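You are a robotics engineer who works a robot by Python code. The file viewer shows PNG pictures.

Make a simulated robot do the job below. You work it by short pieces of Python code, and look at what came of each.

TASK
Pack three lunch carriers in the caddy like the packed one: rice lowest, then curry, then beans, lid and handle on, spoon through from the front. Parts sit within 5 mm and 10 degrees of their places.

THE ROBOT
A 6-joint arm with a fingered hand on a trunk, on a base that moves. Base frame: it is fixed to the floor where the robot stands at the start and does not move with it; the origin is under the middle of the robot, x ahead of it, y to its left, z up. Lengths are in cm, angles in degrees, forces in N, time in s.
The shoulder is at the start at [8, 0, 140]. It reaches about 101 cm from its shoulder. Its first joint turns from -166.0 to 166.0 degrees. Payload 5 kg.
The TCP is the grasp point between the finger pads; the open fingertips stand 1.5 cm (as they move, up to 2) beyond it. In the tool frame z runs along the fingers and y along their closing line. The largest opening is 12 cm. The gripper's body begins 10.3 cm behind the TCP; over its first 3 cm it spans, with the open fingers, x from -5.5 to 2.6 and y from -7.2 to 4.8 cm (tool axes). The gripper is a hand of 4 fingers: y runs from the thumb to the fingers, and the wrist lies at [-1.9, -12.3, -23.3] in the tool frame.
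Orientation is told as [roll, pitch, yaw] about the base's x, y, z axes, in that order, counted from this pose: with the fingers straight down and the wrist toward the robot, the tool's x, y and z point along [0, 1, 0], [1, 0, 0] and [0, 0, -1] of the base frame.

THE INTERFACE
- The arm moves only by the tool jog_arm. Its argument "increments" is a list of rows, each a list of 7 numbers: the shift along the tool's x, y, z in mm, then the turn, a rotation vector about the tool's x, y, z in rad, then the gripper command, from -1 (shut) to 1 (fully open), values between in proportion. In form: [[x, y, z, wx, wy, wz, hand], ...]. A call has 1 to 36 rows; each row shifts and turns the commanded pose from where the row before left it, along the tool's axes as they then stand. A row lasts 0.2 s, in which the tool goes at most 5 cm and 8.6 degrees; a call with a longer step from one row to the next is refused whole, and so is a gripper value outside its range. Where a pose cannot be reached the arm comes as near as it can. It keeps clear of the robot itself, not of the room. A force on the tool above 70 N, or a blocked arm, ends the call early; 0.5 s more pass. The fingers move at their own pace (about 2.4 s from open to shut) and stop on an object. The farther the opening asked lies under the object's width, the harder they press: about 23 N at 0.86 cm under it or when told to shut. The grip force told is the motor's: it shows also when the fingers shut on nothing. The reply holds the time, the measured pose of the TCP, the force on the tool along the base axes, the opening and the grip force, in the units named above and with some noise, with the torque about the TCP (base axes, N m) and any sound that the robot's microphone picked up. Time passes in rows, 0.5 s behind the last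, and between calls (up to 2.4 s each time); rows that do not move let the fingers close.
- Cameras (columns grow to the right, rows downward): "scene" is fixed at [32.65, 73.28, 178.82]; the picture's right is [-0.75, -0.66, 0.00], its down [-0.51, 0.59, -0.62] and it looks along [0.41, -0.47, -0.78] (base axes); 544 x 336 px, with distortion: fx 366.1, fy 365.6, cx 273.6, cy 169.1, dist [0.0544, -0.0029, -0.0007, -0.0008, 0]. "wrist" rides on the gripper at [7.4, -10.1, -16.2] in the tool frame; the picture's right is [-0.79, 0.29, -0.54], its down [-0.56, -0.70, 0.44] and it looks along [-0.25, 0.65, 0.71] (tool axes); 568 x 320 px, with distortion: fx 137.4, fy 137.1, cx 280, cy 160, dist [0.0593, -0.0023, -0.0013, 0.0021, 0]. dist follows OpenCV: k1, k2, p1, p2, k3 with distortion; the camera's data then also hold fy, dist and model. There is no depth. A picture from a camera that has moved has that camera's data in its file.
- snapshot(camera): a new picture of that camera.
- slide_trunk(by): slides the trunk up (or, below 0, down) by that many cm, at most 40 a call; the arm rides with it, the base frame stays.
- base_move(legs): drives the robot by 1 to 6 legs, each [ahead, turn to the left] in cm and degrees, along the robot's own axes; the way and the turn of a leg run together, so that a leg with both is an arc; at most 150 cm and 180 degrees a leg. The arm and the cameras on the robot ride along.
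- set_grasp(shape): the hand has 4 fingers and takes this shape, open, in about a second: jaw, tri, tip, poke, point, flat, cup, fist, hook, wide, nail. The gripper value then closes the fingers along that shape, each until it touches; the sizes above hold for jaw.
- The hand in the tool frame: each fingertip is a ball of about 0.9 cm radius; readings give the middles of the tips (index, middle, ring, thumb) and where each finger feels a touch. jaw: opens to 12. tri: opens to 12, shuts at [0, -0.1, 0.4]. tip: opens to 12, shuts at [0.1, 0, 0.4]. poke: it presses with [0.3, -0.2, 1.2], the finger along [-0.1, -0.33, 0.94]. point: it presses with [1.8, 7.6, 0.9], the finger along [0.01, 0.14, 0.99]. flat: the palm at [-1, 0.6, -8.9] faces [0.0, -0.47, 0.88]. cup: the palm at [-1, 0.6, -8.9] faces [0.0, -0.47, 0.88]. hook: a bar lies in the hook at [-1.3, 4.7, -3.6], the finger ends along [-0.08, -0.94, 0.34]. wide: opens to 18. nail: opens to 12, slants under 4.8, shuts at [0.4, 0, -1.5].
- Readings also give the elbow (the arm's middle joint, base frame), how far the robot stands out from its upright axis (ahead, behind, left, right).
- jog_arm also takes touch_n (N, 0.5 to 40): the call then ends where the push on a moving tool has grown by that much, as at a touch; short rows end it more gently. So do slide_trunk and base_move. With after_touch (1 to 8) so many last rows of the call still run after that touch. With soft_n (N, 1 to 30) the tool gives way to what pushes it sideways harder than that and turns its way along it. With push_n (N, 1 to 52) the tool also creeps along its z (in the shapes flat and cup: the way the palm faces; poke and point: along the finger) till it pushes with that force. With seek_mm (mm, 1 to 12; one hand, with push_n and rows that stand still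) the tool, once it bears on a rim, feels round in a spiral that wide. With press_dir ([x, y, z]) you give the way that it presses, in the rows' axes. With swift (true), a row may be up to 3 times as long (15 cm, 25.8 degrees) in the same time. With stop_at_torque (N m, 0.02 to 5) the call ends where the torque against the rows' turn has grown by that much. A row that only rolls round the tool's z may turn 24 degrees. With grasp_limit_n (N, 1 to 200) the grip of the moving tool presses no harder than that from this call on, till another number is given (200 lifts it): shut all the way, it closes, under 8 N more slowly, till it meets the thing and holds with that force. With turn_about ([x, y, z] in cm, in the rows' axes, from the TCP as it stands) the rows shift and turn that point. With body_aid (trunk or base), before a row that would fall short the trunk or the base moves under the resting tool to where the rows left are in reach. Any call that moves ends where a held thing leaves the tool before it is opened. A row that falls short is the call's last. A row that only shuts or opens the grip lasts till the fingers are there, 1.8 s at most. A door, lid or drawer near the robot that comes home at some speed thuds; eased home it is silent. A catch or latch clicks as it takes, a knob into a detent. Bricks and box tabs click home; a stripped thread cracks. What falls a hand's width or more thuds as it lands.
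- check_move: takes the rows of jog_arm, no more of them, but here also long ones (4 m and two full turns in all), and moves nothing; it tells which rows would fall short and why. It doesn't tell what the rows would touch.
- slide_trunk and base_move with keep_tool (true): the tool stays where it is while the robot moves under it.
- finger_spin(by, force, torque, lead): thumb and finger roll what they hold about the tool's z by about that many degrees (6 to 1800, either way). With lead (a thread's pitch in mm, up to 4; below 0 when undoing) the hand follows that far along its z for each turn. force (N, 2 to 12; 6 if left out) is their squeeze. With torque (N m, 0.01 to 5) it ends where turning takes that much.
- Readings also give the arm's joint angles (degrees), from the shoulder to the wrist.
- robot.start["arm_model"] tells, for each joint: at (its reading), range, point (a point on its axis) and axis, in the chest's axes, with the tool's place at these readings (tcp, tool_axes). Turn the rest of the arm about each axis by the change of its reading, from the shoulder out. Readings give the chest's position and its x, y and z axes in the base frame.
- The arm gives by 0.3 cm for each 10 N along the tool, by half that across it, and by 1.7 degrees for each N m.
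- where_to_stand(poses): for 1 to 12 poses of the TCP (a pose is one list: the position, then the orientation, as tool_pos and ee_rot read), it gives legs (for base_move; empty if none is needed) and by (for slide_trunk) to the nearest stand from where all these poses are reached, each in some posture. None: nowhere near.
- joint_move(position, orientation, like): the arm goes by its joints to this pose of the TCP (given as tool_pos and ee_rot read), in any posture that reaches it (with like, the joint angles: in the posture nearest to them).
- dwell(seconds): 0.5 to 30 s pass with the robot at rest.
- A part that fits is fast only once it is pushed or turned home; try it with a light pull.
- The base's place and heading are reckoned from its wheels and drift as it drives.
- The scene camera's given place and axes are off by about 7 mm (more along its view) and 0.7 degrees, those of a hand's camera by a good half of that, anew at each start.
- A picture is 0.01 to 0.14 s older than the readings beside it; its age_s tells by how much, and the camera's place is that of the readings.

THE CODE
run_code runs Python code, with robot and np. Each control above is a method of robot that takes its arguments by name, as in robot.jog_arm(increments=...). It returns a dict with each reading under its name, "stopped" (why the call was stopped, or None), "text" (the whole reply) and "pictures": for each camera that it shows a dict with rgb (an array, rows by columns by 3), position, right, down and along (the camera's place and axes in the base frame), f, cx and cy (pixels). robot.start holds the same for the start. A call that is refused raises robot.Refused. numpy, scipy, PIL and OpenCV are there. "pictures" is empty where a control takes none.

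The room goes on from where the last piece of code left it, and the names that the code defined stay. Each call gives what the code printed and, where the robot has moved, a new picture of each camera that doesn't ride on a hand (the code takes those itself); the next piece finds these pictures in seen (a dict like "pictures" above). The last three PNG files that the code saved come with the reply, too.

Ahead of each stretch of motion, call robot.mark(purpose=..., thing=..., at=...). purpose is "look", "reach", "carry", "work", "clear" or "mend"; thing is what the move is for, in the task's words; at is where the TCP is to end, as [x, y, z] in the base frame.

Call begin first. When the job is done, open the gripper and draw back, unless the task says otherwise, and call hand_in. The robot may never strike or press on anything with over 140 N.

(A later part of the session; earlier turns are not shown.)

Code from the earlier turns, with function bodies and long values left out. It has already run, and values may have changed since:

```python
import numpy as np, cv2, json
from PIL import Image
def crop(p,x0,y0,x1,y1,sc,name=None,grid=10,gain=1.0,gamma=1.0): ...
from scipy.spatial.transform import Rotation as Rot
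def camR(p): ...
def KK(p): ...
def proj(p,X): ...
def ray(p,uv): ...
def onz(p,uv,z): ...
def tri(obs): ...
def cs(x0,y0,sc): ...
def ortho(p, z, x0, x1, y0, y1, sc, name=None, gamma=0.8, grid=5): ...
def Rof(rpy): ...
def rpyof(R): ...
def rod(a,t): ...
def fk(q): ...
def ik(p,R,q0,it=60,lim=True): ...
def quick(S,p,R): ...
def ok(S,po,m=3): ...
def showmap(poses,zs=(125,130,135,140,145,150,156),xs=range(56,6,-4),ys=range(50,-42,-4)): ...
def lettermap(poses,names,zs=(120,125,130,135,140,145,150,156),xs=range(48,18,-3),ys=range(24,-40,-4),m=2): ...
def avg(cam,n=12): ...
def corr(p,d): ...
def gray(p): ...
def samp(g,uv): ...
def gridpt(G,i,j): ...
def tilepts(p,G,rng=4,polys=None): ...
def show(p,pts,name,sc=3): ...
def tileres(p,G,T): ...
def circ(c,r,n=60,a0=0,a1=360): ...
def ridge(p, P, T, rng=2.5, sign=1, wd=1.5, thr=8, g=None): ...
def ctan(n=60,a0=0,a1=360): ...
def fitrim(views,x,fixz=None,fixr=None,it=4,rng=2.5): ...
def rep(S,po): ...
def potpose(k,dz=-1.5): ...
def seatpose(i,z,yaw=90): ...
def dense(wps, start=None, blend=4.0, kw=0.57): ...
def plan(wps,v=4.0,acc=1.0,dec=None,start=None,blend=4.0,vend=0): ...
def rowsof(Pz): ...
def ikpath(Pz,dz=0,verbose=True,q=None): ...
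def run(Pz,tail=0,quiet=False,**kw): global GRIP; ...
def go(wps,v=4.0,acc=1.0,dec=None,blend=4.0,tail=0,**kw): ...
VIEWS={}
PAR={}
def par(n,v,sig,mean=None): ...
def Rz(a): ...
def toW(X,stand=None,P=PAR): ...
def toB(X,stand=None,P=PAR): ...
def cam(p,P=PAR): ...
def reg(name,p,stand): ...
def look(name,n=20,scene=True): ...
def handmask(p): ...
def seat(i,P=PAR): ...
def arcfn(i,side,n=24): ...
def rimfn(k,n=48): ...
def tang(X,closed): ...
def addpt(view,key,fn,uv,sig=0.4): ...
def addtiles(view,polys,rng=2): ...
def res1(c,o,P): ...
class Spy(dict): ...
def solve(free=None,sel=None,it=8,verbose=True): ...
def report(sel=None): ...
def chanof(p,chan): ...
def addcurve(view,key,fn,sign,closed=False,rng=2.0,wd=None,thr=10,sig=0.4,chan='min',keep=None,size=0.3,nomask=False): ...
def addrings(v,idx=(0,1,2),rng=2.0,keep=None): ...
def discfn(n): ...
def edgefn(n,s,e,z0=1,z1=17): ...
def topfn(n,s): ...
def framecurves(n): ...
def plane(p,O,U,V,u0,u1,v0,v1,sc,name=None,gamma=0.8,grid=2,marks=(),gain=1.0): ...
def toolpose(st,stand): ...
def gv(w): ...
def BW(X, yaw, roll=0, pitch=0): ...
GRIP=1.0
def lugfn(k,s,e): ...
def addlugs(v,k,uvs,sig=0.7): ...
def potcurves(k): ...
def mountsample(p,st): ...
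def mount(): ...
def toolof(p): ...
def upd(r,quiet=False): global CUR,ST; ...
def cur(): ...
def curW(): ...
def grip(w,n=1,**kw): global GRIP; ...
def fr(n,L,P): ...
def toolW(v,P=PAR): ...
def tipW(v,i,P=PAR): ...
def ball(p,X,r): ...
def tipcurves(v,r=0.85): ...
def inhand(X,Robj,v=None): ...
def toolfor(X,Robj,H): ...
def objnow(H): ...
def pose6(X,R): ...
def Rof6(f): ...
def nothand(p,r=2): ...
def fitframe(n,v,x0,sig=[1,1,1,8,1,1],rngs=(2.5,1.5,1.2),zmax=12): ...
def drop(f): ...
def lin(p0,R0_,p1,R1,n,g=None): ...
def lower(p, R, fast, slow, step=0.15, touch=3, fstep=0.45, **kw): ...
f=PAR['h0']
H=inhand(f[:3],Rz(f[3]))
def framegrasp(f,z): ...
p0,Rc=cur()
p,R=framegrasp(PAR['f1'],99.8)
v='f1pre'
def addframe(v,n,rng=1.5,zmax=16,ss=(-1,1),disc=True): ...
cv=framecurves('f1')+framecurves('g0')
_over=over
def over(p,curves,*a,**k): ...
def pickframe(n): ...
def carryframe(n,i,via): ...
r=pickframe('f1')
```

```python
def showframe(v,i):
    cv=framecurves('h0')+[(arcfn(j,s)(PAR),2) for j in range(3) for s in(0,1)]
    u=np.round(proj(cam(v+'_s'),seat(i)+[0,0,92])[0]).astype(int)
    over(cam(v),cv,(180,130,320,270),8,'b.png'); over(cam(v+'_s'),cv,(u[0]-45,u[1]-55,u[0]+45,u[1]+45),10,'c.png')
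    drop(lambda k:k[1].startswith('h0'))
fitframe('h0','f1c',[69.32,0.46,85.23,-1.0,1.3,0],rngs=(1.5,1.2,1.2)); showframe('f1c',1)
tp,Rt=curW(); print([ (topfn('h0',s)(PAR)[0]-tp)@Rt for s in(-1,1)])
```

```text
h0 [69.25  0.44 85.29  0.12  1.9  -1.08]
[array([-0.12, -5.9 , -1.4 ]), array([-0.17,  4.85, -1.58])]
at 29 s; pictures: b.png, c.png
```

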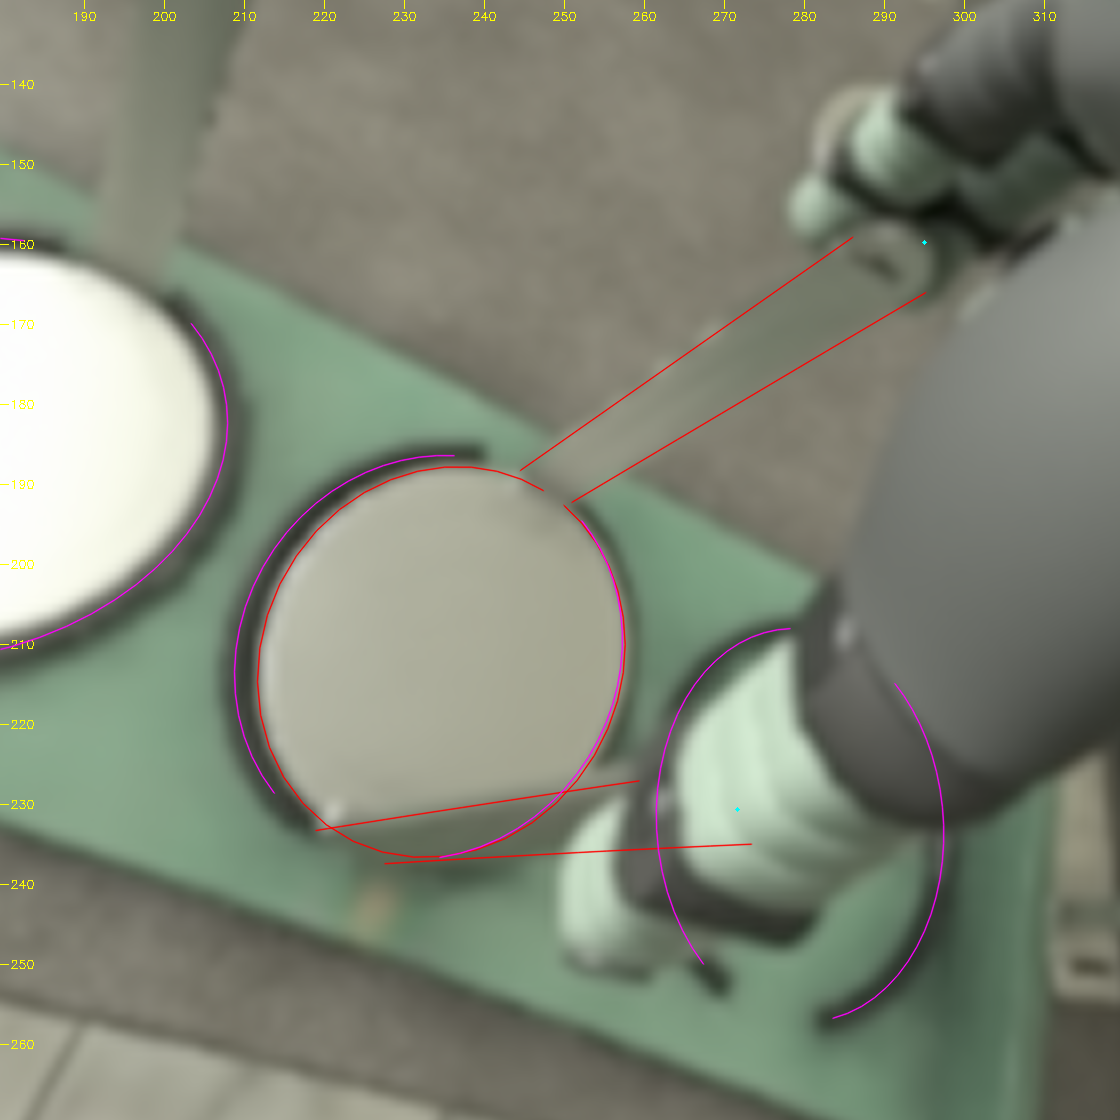

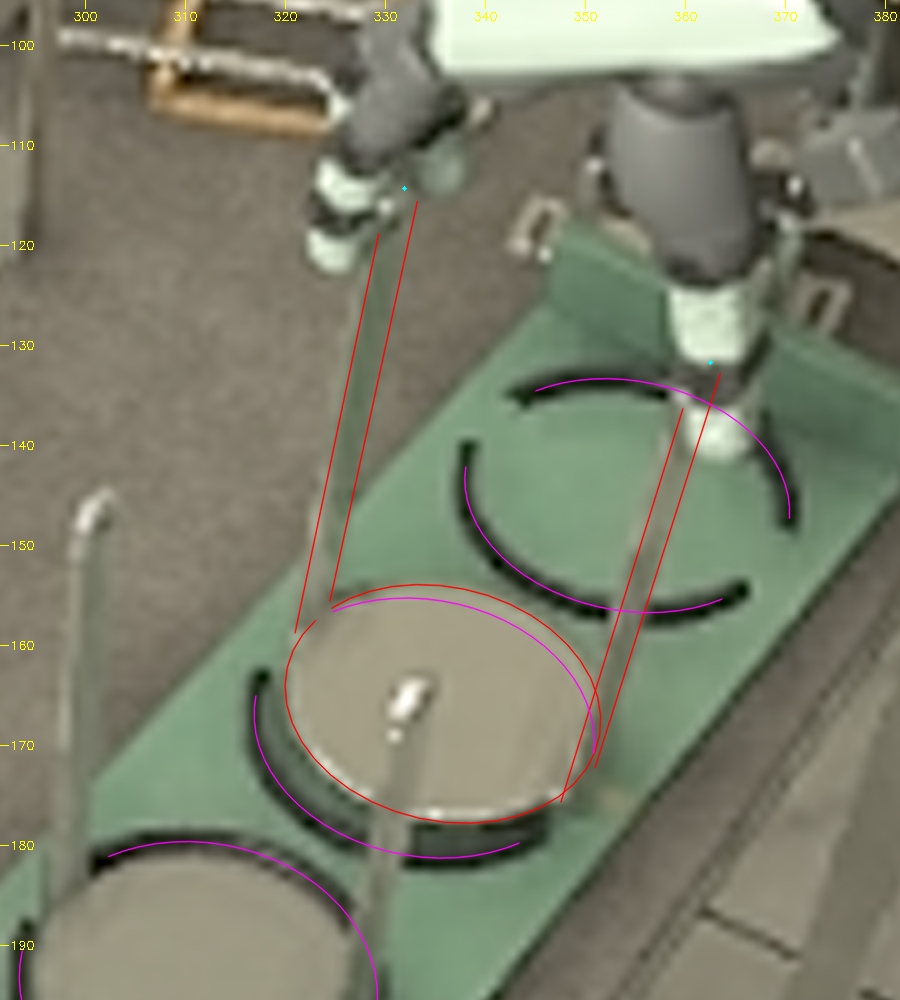

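```python
def placeframe(f,i):
    H=inhand(f[:3],Rof6(f))
    p,R=toolfor([*seat(i)[:2],85.0],Rz(PAR['caddy'][2]),H)
    p0,Rc=cur(); Pz=lin(p0,Rc,p,R,3)+lin(p,R,p-[0,0,0.7],R,2)[1:]+lin(p-[0,0,0.7],R,p-[0,0,1.9],R,8)[1:]
    r=run(Pz,touch_n=3); print(objnow(H)[0])
    v='f%dd'%i; look(v); par('h0',pose6(*objnow(H)),1); showframe(v,i)
placeframe(np.array([69.25,0.44,85.29,-0.4,2.1,0.3]),1)
```

```text
t 32.0 pos [ 70.1    0.21 101.4 ] rot [-1.96 -0.13  4.08] F [0.9, 0.3, 0.7] M [-0.01, 0.05, 0.0] w 10.73 7.9 q [-20.5, -9.7, 0.0, 123.1, -2.3, -76.4, 0.4] chest [20.61, -2.44, 155.5] STOP stopped in row 11: the force on the tool changed by as much as was asked; the commanded pose now lies on the row's line, as far along as the tool got
    {'touch': [[0.62, 5.41, -0.02], [-1.37, 5.53, 0.4], None, [-0.03, -5.6, -1.3]], 'stopped in row 11': "the force on the tool changed by as much as was asked; the commanded pose now lies on the row's line, as far along as the tool got"}
[69.66  0.51 83.76]
at 32 s; pictures: scene, b.png, c.png
```

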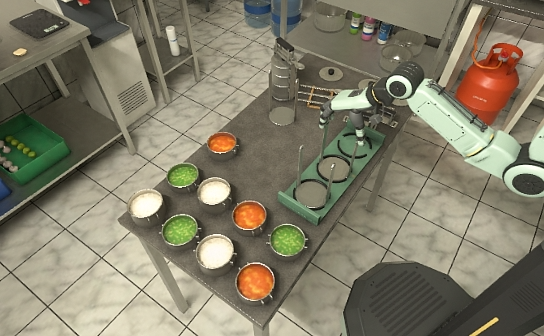

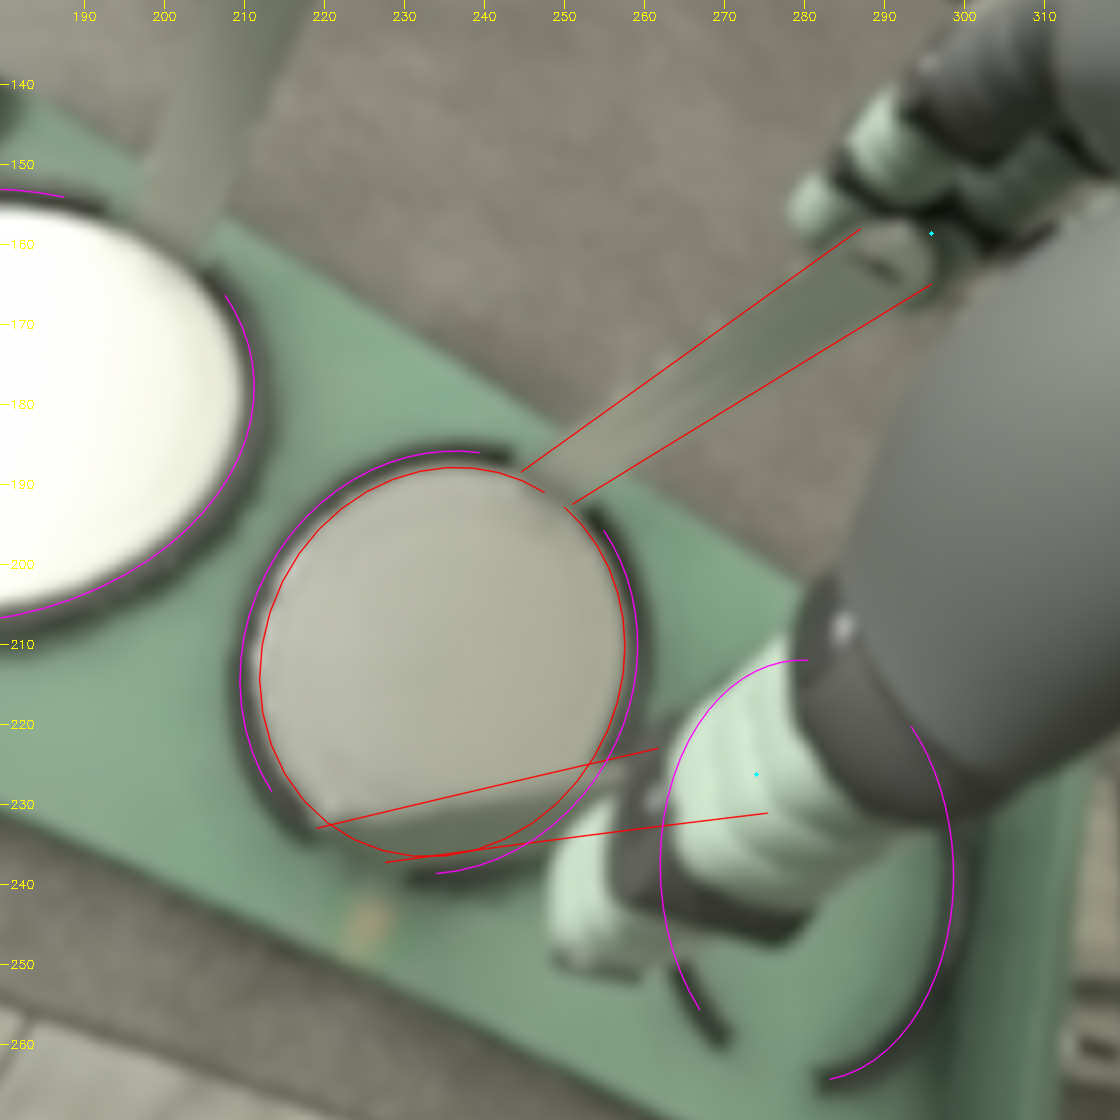

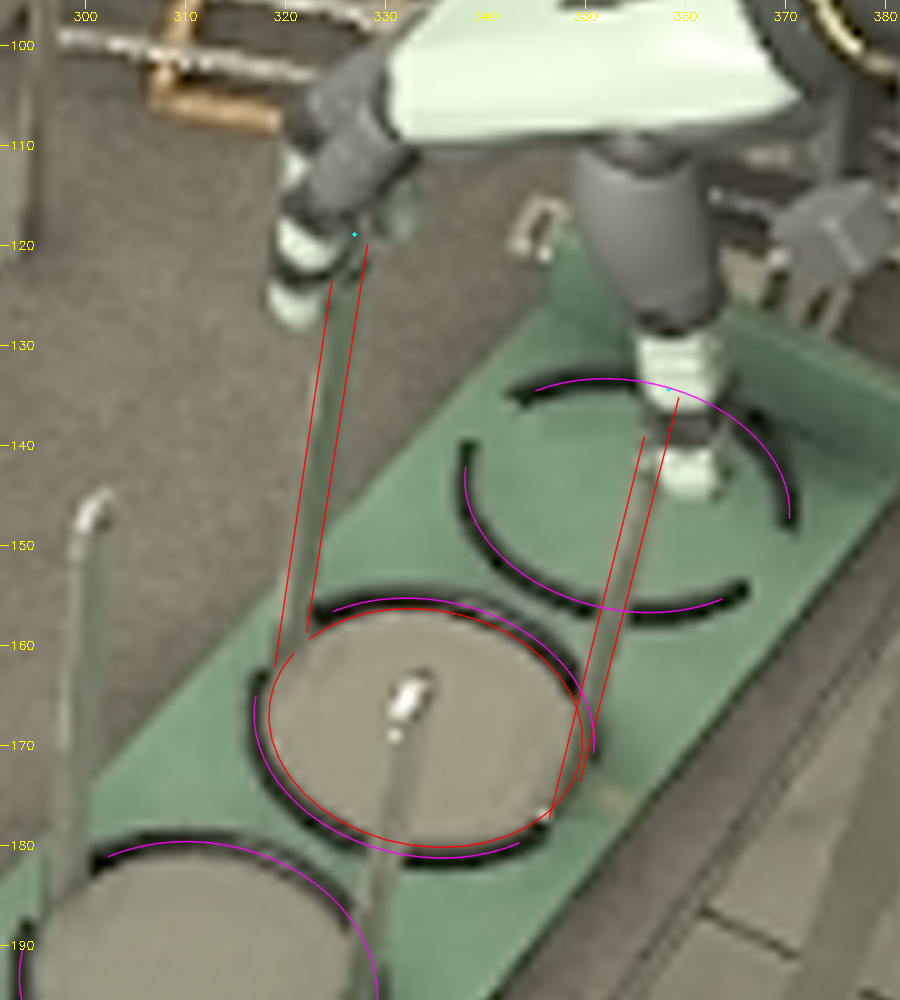

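```python
par('fp',[110,-19.5,8],[2,2,10])
def packed(n='fp'):
    P=PAR; return framecurves(n)+[(fr(n,circ([0,0,z],5.05,40),P),2) for z in(6.3,11.2,15.5)]
ims=[over(cam('S0'),packed(),(260,25,320,110),10),crop(cam('S0'),260,25,320,110,10,gamma=.8)]
Image.fromarray(np.hstack(ims)).save('a.png')
ims=[over(cam('s0'),packed(),(205,65,265,135),12),crop(cam('s0'),205,65,265,135,12,gamma=.8)]
Image.fromarray(np.hstack(ims)).save('b.png')
for v in('W0','f0pre','f0g','f0c','f0d','f1pre','f1c','f1d'): print(v,proj(cam(v),[[110,-19.5,85],[110,-19.5,104]]).ravel())
```

```text
W0 [297.88 109.18 326.02  77.4 ]
f0pre [329.51 179.59 373.66 161.52]
f0g [343.63 173.82 398.19 151.87]
f0c [347.03 174.73 394.26 156.46]
f0d [350.03 171.61 399.84 152.05]
f1pre [314.88 188.97 367.14 168.6 ]
f1c [318.43 148.34 358.62 121.27]
f1d [323.82 153.99 367.89 129.22]
at 32 s; pictures: a.png, b.png
```

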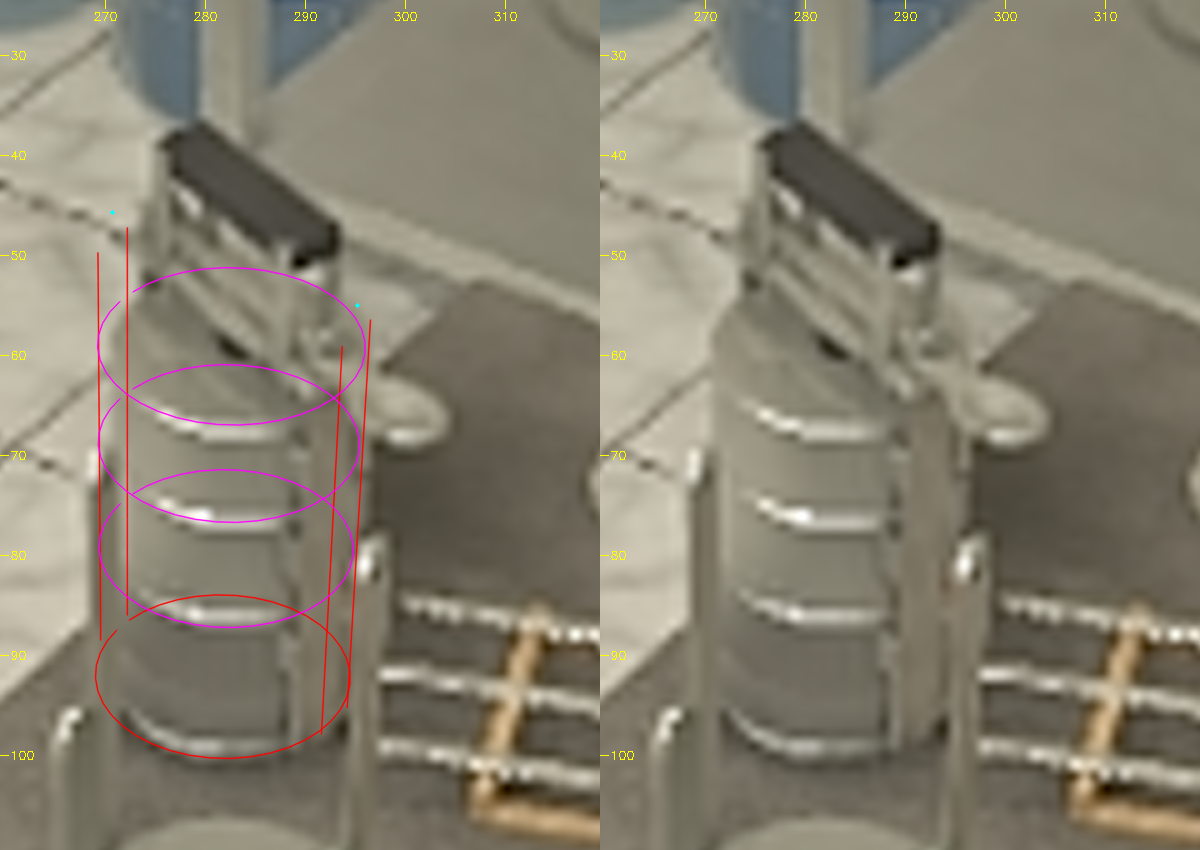

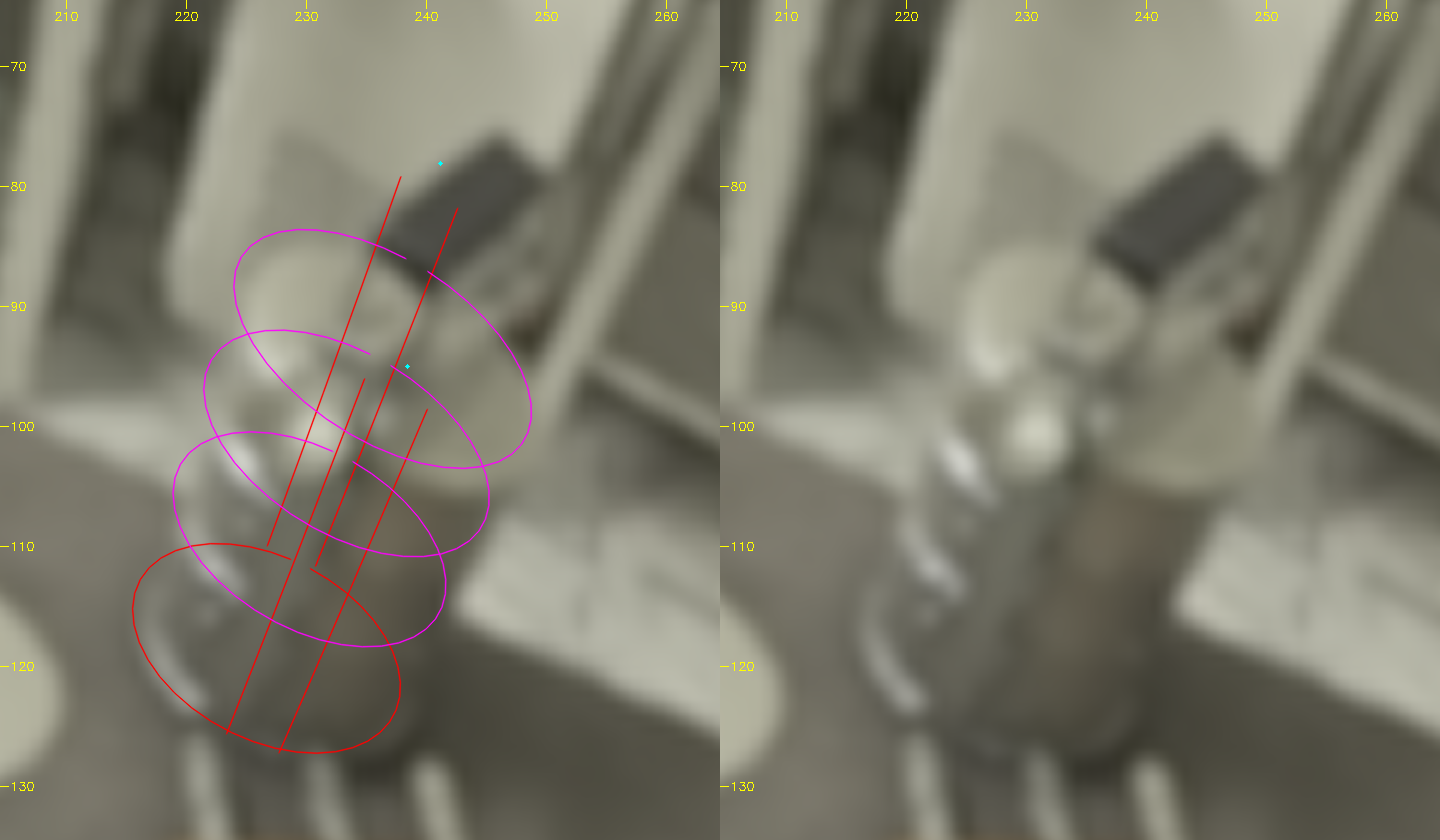

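```python
PAR['fp'][:]=[109.4,-20.0,-9]
def framegrasp(f,z):
    yaw=f[2]+1.0
    return BW(np.r_[f[:2],z]-Rz(yaw)@[0.1,-0.1,0],yaw)
robot.mark(purpose='clear',thing='second carrier frame',at=[70,0.2,106])
grip(13.6,1)
p0,Rc=cur(); p,R=framegrasp(PAR['f2'],99.9)
robot.mark(purpose='reach',thing='third carrier frame',at=p.round(1).tolist())
r=go([(np.r_[p0[:2],107.5],Rc,None,2.5),(np.r_[p[:2],107],R,None,3),(p+[0,0,3.3],R,None)],v=4,acc=0.9)
v='f2pre'; look(v); VIEWS[v]['mask']=VIEWS['f0pre']['mask']
for k in('r2','b3','c3','c2','r3','b2'): addcurve(v,k,rimfn(k),1,True,size=.2,sig=0.5)
par('g1',[*seat(1)[:2],PAR['caddy'][2]],[.3,.3,4])
addframe(v,'f2',ss=()); addframe(v+'_s','g1',ss=())
solve(verbose=['dW','v_'+v,'caddy','T0','f2','g0','g1','zs','zt'])
cv=framecurves('f2')+framecurves('g0')+framecurves('g1')
over(cam(v),cv,(160,110,420,320),5,'b.png'); over(cam(v+'_s'),cv,(250,30,380,225),6,'c.png')
print(framegrasp(PAR['f2'],99.9)[0])
```

```text
t 34.0 pos [ 70.1    0.21 101.39] rot [-1.96 -0.16  4.08] F [-0.3, 0.3, -0.2] M [0.0, -0.02, -0.02] w 13.61 0.0 q [-20.5, -9.7, 0.0, 123.1, -2.3, -76.3, 0.4] chest [20.62, -2.43, 155.51]  
    {'mean force': [0.13, -0.12, 0.03]}
rows 15 ikerr 0.00 qmin [-20. -10.   0.  61.  -2. -87. -26.] qmax [ -6.  37.   0. 129.  15. -65.   0.] dq 9.0 elbow zmin [ 29.  -4. 115.]
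t 37.3 pos [100.94  -9.5  103.22] rot [-0.38  0.11 14.53] F [1.2, -0.1, 0.8] M [0.02, 0.01, 0.01] w 13.66 0.0 q [-6.1, 37.2, 0.0, 61.2, 15.1, -64.6, -25.9] chest [20.62, -2.43, 155.51]  
T0 [-0.26  0.47  0.41] +- [0.07 0.08 0.1 ]
caddy [69.86  0.53  3.72] +- [0.12 0.13 0.13]
dW [0.18 0.03 0.4  0.24 0.26 0.03] +- [0.13 0.11 0.14 0.06 0.06 0.06]
f2 [100.88  -8.91  13.55] +- [0.12 0.16 0.38]
g0 [69.04 13.98  3.76] +- [0.13 0.15 4.  ]
g1 [69.93  0.59  4.36] +- [0.13 0.17 3.98]
v_f2pre [-0.    0.08  0.    0.12  0.03 -0.11] +- [0.04 0.04 0.04 0.06 0.09 0.06]
zs [83.6] +- [0.25]
zt [82.33] +- [0.14]
[100.95  -9.54  99.9 ]
at 37 s; pictures: scene, b.png, c.png
```

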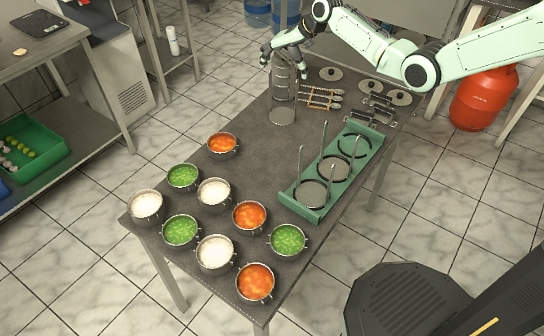

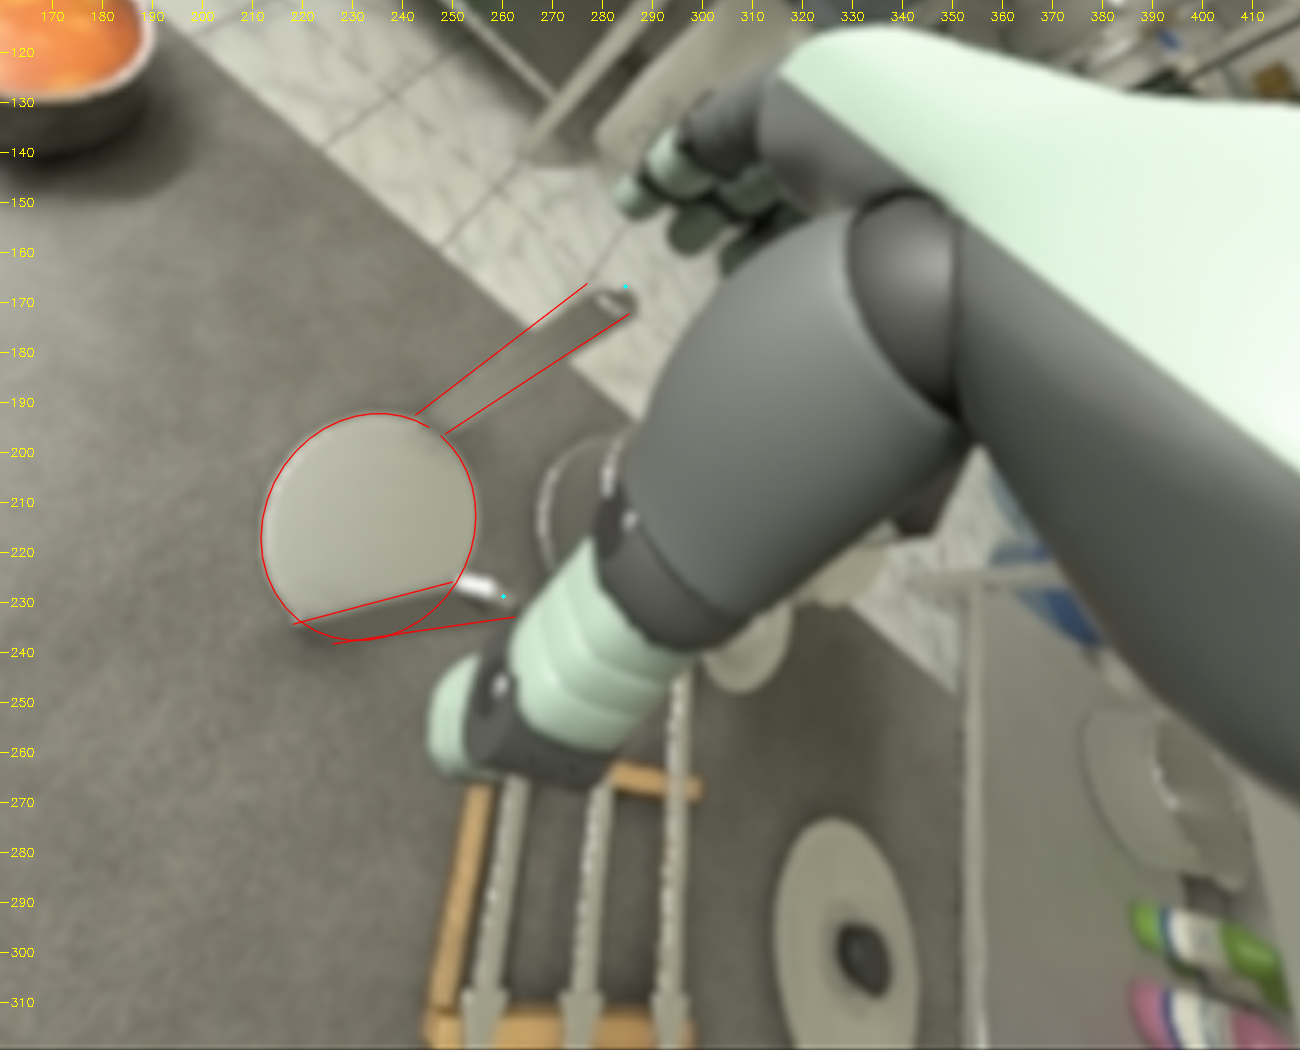

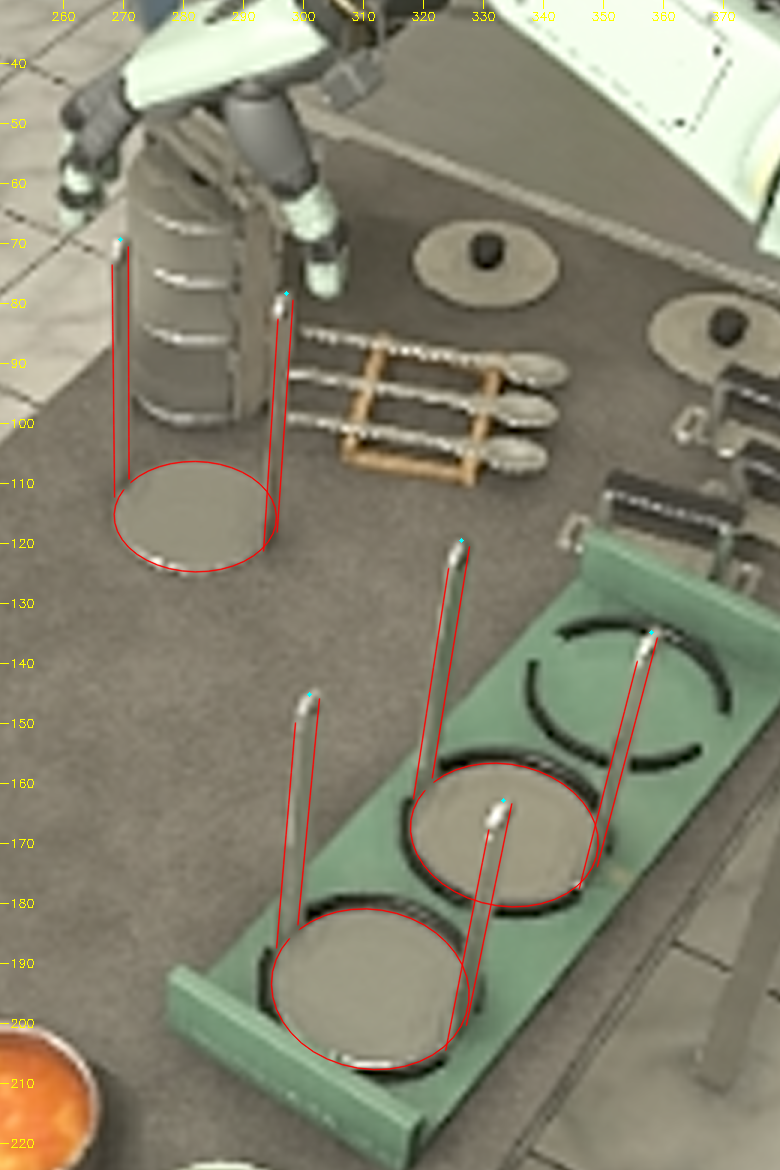

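```python
r=pickframe('f2')
assert r['touch'][3] is not None and (r['touch'][0] is not None or r['touch'][1] is not None)
carryframe('f2',2,np.array([10,1.2,0.3]))
```

```text
t 40.0 pos [100.82  -9.44  99.76] rot [ 0.16  0.06 13.9 ] F [-0.3, -0.1, 1.5] M [-0.03, -0.02, 0.0] w 10.7 8.0 q [-6.1, 37.0, 0.0, 55.8, 16.0, -59.1, -27.0] chest [20.62, -2.43, 155.51]  
    {'mean force': [-0.75, -0.56, 0.51], 'touch': [None, [-1.41, 5.84, 0.48], None, [-0.05, -5.17, -0.59]]}
[[0.79, 5.54, 0.64], [-1.53, 6.62, 0.47], [-3.66, 5.66, -0.09], [0.09, -5.93, 0.45]]
H [-0.27  0.23 17.43]
rows 16 ikerr 0.00 qmin [ -6.  -5.   0.  55.  12. -82. -27.] qmax [  6.  37.   0. 121.  16. -59. -17.] dq 8.0 elbow zmin [ 29.  -5. 115.]
t 43.5 pos [ 70.79 -13.35 102.91] rot [ 0.31 -0.39  4.04] F [-0.3, 0.3, -1.5] M [0.0, -0.03, 0.03] w 10.74 8.3 q [6.2, -5.4, 0.0, 121.6, 15.4, -82.0, -22.7] chest [20.63, -2.45, 155.5]  
    {'touch': [None, [-1.41, 5.82, 0.48], None, [0.0, -5.2, -0.55]]}
v_f2c [-0.04 -0.06 -0.03 -0.05 -0.08  0.09] +- [0.04 0.04 0.04 0.05 0.05 0.04]
h0 [ 70.78 -13.22  85.37   3.99   0.44   0.57]
seat [ 70.74 -12.97   0.  ] 3.7190206419720346
at 44 s; pictures: scene, b.png, c.png
```

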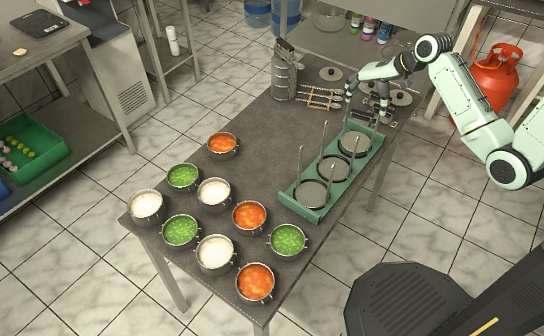

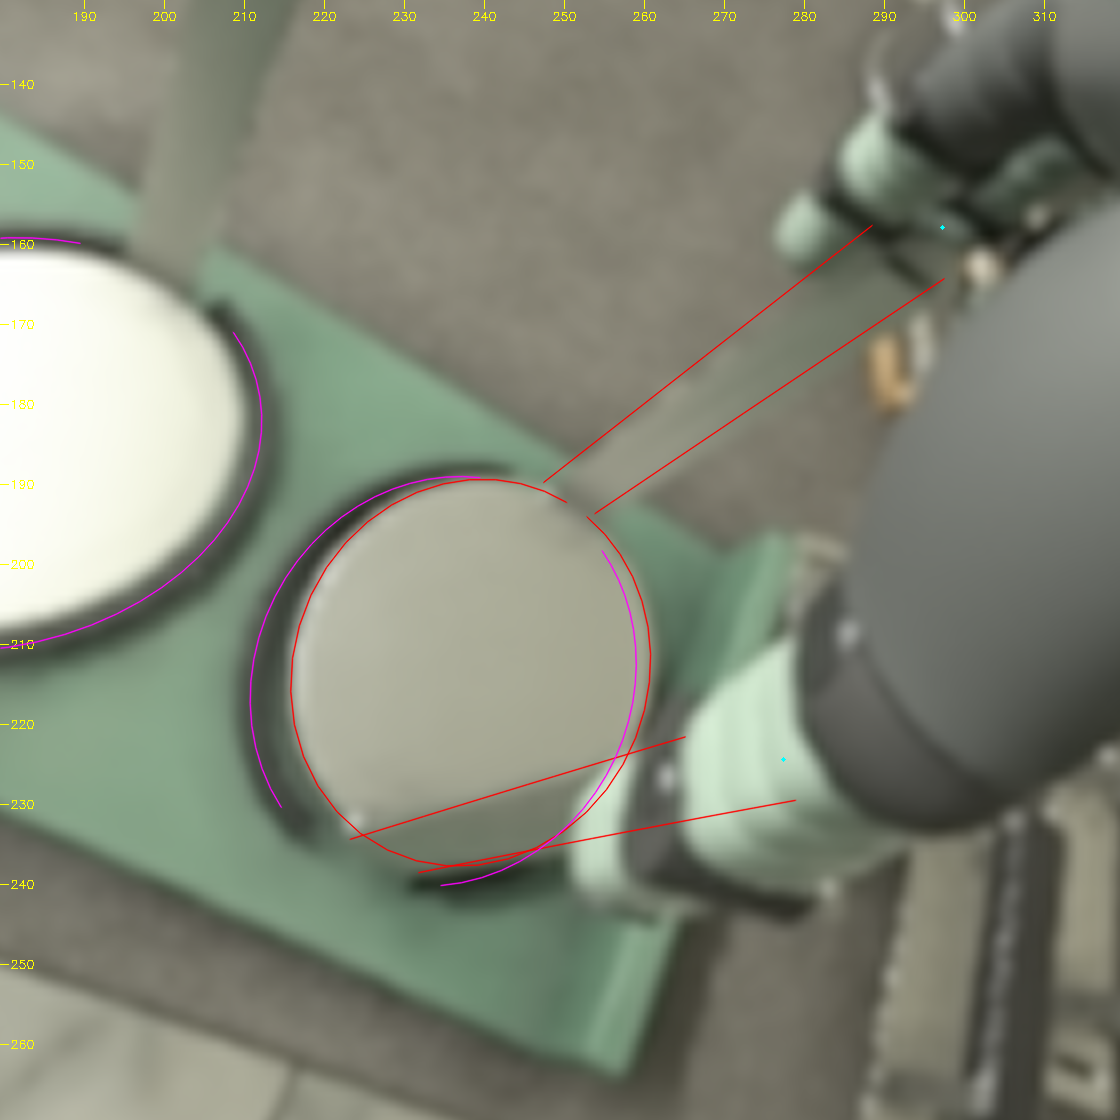

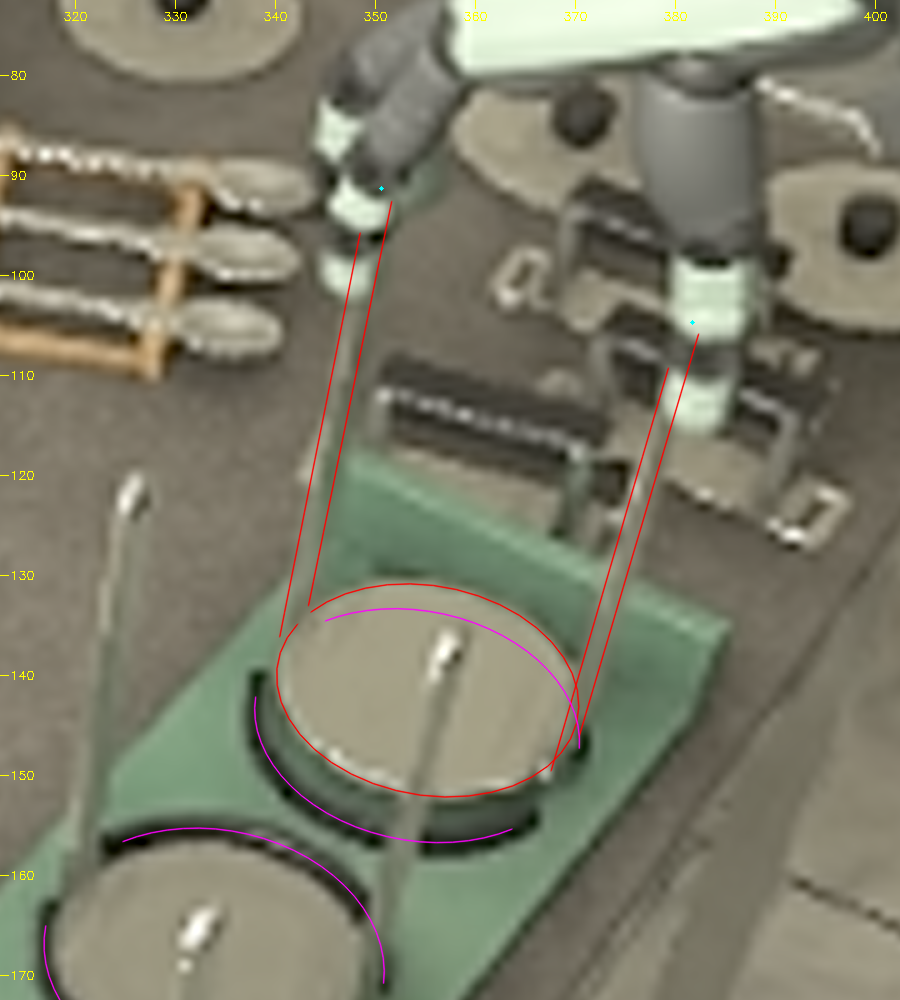

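```python
placeframe(np.array([70.78,-13.22,85.37,3.1,0.7,0.5]),2)
```

```text
t 46.5 pos [ 70.38 -12.8  101.35] rot [-0.13 -0.59  4.95] F [-0.1, -1.2, -1.5] M [0.02, -0.03, 0.01] w 10.74 8.1 q [5.5, -6.8, 0.0, 119.9, 15.4, -78.8, -23.9] chest [20.61, -2.45, 155.5] STOP stopped in row 12: the force on the tool changed by as much as was asked; the commanded pose now lies on the row's line, as far along as the tool got
    {'touch': [None, [-1.47, 5.82, 0.48], None, [0.04, -5.04, -0.49]], 'stopped in row 12': "the force on the tool changed by as much as was asked; the commanded pose now lies on the row's line, as far along as the tool got"}
[ 70.46 -12.8   83.82]
at 46 s; pictures: scene, b.png, c.png
```

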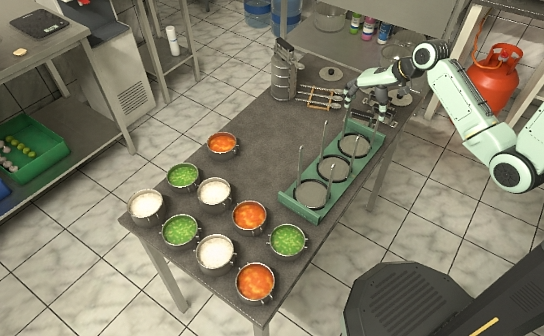

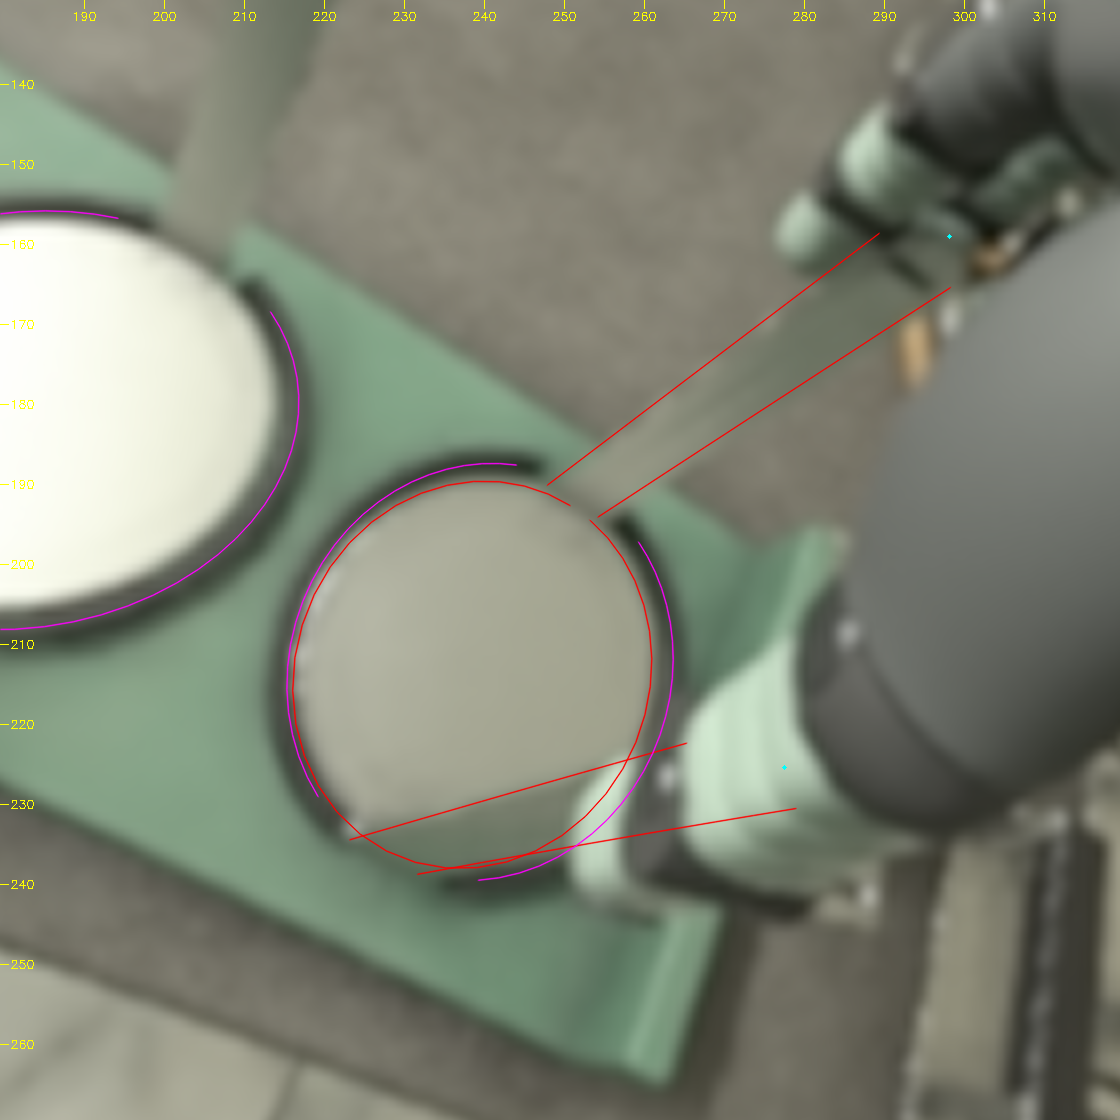

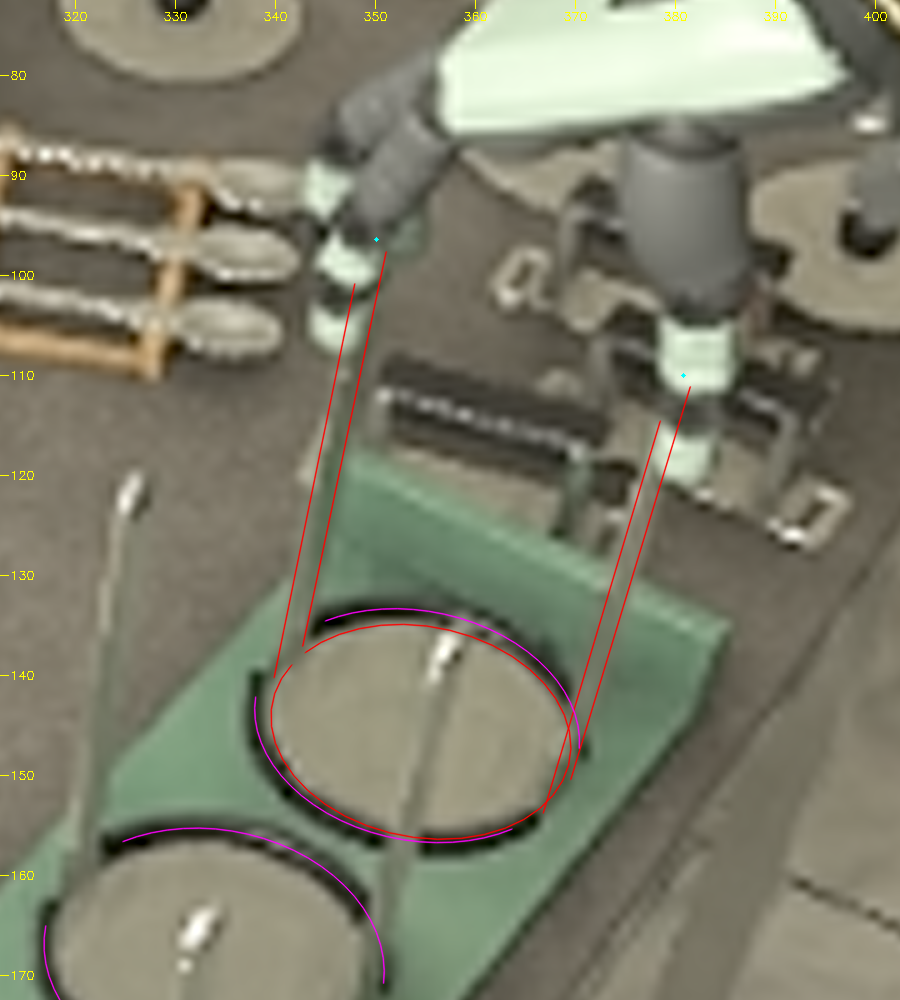

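```python
robot.mark(purpose='clear',thing='third carrier frame',at=[70.4,-12.8,110])
grip(13.6,1)
p0,Rc=cur(); r=go([(p0+[0,0,9],Rc,None)],v=3,acc=0.9)
v='f2up'; look(v); VIEWS[v]['mask']=VIEWS['f0pre']['mask']
par('g2',[*seat(2)[:2],PAR['caddy'][2]],[.3,.3,4])
for n in('g0','g1','g2'): addframe(v+'_s',n,rng=1.2); addframe(v,n,rng=1.5,zmax=14)
for k in('r2','b3','c3','c2','b1'): addcurve(v,k,rimfn(k),1,True,size=.2,sig=0.5)
solve(verbose=['dW','v_'+v,'caddy','T0','g0','g1','g2','zs','zt','fdim']); print([seat(i) for i in range(3)])
cv=sum([framecurves(n) for n in('g0','g1','g2')],[])
over(cam(v),cv,(100,90,320,290),6,'b.png'); over(cam(v+'_s'),cv,(270,90,400,225),8,'c.png')
def potpose(k,dz=-1.3,dev=0):
    a=np.radians(PAR[k][2]+dev); return [PAR[k][0]-1.45*np.cos(a),PAR[k][1]-1.45*np.sin(a),PAR['pz']['rcb'.index(k[0])]+dz,0,0,90+PAR[k][2]+dev]
def seatpose(i,z,dx=-1.45): return [seat(i)[0]+dx,seat(i)[1],z,0,0,93.7]
def zmaxfor(S,po):
    zs=[z for z in np.arange(116,156.1,1) if (lambda o:o and o['el']>18 and o['w']<112)(quick(np.r_[S,z],po[:3],Rof(po[3:])))]
    return max(zs) if zs else 0
def wat(S,po):
    o=quick(np.r_[S,155.8],po[:3],Rof(po[3:])); return o['w'] if o else 999
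for S in[(42,-3),(43,-4),(44,-5),(45,-6),(45,-3)]: print(S,{k:zmaxfor(S,potpose(k)) for k in('r3','c3','b2','b3')},round(wat(S,seatpose(0,108.6))))
for S in[(40,-16),(42,-16),(44,-17),(45,-18),(42,-19),(39,-17)]: print(S,{k:zmaxfor(S,potpose(k)) for k in('r1','r2','b2','b3','c2')},round(wat(S,seatpose(1,108.6))))
for S in[(30,-26),(33,-27),(35,-28),(33,-30),(36,-30),(38,-31),(40,-32)]: print(S,{k:zmaxfor(S,potpose(k)) for k in('r2','c1','c2','b1')},[round(wat(S,po)) for po in(seatpose(2,108.6),seatpose(2,101.5,-23),seatpose(2,110,0))],zmaxfor(S,[99,-40,85,0,0,0]),zmaxfor(S,[89,-26,84.5,0,0,115]))
```

```text
t 48.2 pos [ 70.39 -12.79 101.36] rot [-0.13 -0.59  4.95] F [-0.8, -0.5, 0.3] M [-0.03, 0.01, -0.02] w 13.45 0.0 q [5.5, -6.8, 0.0, 120.0, 15.4, -78.8, -23.9] chest [20.61, -2.44, 155.51]  
    {'mean force': [0.16, -0.13, 0.05]}
rows 7 ikerr 0.00 qmin [  6.  -7.   0. 120.  15. -95. -24.] qmax [  6.  -1.   0. 131.  16. -79. -20.] dq 4.0 elbow zmin [ 29.  -5. 115.]
t 49.9 pos [ 70.46 -12.99 110.16] rot [-0.19 -0.62  4.89] F [0.5, -0.3, -0.1] M [-0.02, -0.04, 0.0] w 13.45 0.1 q [5.6, -1.1, 0.0, 130.6, 15.2, -94.5, -19.7] chest [20.61, -2.44, 155.51]  
T0 [-0.28  0.47  0.44] +- [0.07 0.07 0.1 ]
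caddy [69.87  0.54  3.75] +- [0.1  0.11 0.13]
dW [0.14 0.04 0.44 0.21 0.24 0.06] +- [0.12 0.11 0.14 0.05 0.05 0.06]
fdim [ 5.24  5.41  1.01 19.13] +- [0.01 0.01 0.01 0.06]
g0 [69.01 13.98  3.96] +- [0.11 0.11 0.32]
g1 [69.89  0.65  4.91] +- [0.1  0.11 0.25]
g2 [ 70.66 -12.98   3.49] +- [0.11 0.11 0.32]
v_f2up [-0.    0.02 -0.    0.03 -0.05  0.08] +- [0.03 0.04 0.04 0.05 0.05 0.05]
zs [83.64] +- [0.14]
zt [82.31] +- [0.14]
[array([68.98, 14.04,  0.  ]), array([69.87,  0.54,  0.  ]), array([ 70.76, -12.95,   0.  ])]
(42, -3) {'r3': np.float64(128.0), 'c3': np.float64(137.0), 'b2': np.float64(133.0), 'b3': np.float64(140.0)} 110
(43, -4) {'r3': np.float64(129.0), 'c3': np.float64(139.0), 'b2': np.float64(133.0), 'b3': np.float64(141.0)} 109
(44, -5) {'r3': np.float64(129.0), 'c3': np.float64(141.0), 'b2': np.float64(134.0), 'b3': np.float64(142.0)} 107
(45, -6) {'r3': np.float64(130.0), 'c3': np.float64(142.0), 'b2': np.float64(134.0), 'b3': np.float64(143.0)} 106
(45, -3) {'r3': np.float64(136.0), 'c3': np.float64(143.0), 'b2': np.float64(139.0), 'b3': np.float64(145.0)} 109
(40, -16) {'r1': np.float64(140.0), 'r2': np.float64(146.0), 'b2': 0, 'b3': 0, 'c2': np.float64(156.0)} 111
(42, -16) {'r1': np.float64(143.0), 'r2': np.float64(148.0), 'b2': 0, 'b3': np.float64(120.0), 'c2': np.float64(156.0)} 111
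(44, -17) {'r1': np.float64(144.0), 'r2': np.float64(150.0), 'b2': 0, 'b3': np.float64(125.0), 'c2': np.float64(156.0)} 109
(45, -18) {'r1': np.float64(143.0), 'r2': np.float64(150.0), 'b2': 0, 'b3': np.float64(126.0), 'c2': np.float64(156.0)} 108
(42, -19) {'r1': np.float64(137.0), 'r2': np.float64(145.0), 'b2': 0, 'b3': 0, 'c2': np.float64(156.0)} 108
(39, -17) {'r1': np.float64(137.0), 'r2': np.float64(143.0), 'b2': 0, 'b3': 0, 'c2': np.float64(156.0)} 110
(30, -26) {'r2': 0, 'c1': np.float64(138.0), 'c2': np.float64(145.0), 'b1': np.float64(146.0)} [112, 101, 114] 153.0 140.0
(33, -27) {'r2': 0, 'c1': np.float64(138.0), 'c2': np.float64(147.0), 'b1': np.float64(148.0)} [112, 97, 114] 156.0 145.0
(35, -28) {'r2': 0, 'c1': np.float64(138.0), 'c2': np.float64(147.0), 'b1': np.float64(148.0)} [112, 94, 114] 156.0 149.0
(33, -30) {'r2': 0, 'c1': np.float64(131.0), 'c2': np.float64(142.0), 'b1': np.float64(144.0)} [110, 92, 111] 156.0 146.0
(36, -30) {'r2': 0, 'c1': np.float64(134.0), 'c2': np.float64(146.0), 'b1': np.float64(147.0)} [110, 89, 112] 156.0 151.0
(38, -31) {'r2': 0, 'c1': np.float64(133.0), 'c2': np.float64(146.0), 'b1': np.float64(147.0)} [110, 84, 111] 156.0 153.0
(40, -32) {'r2': 0, 'c1': np.float64(132.0), 'c2': np.float64(147.0), 'b1': np.float64(147.0)} [109, 78, 111] 156.0 156.0
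at 50 s; pictures: scene, b.png, c.png
```

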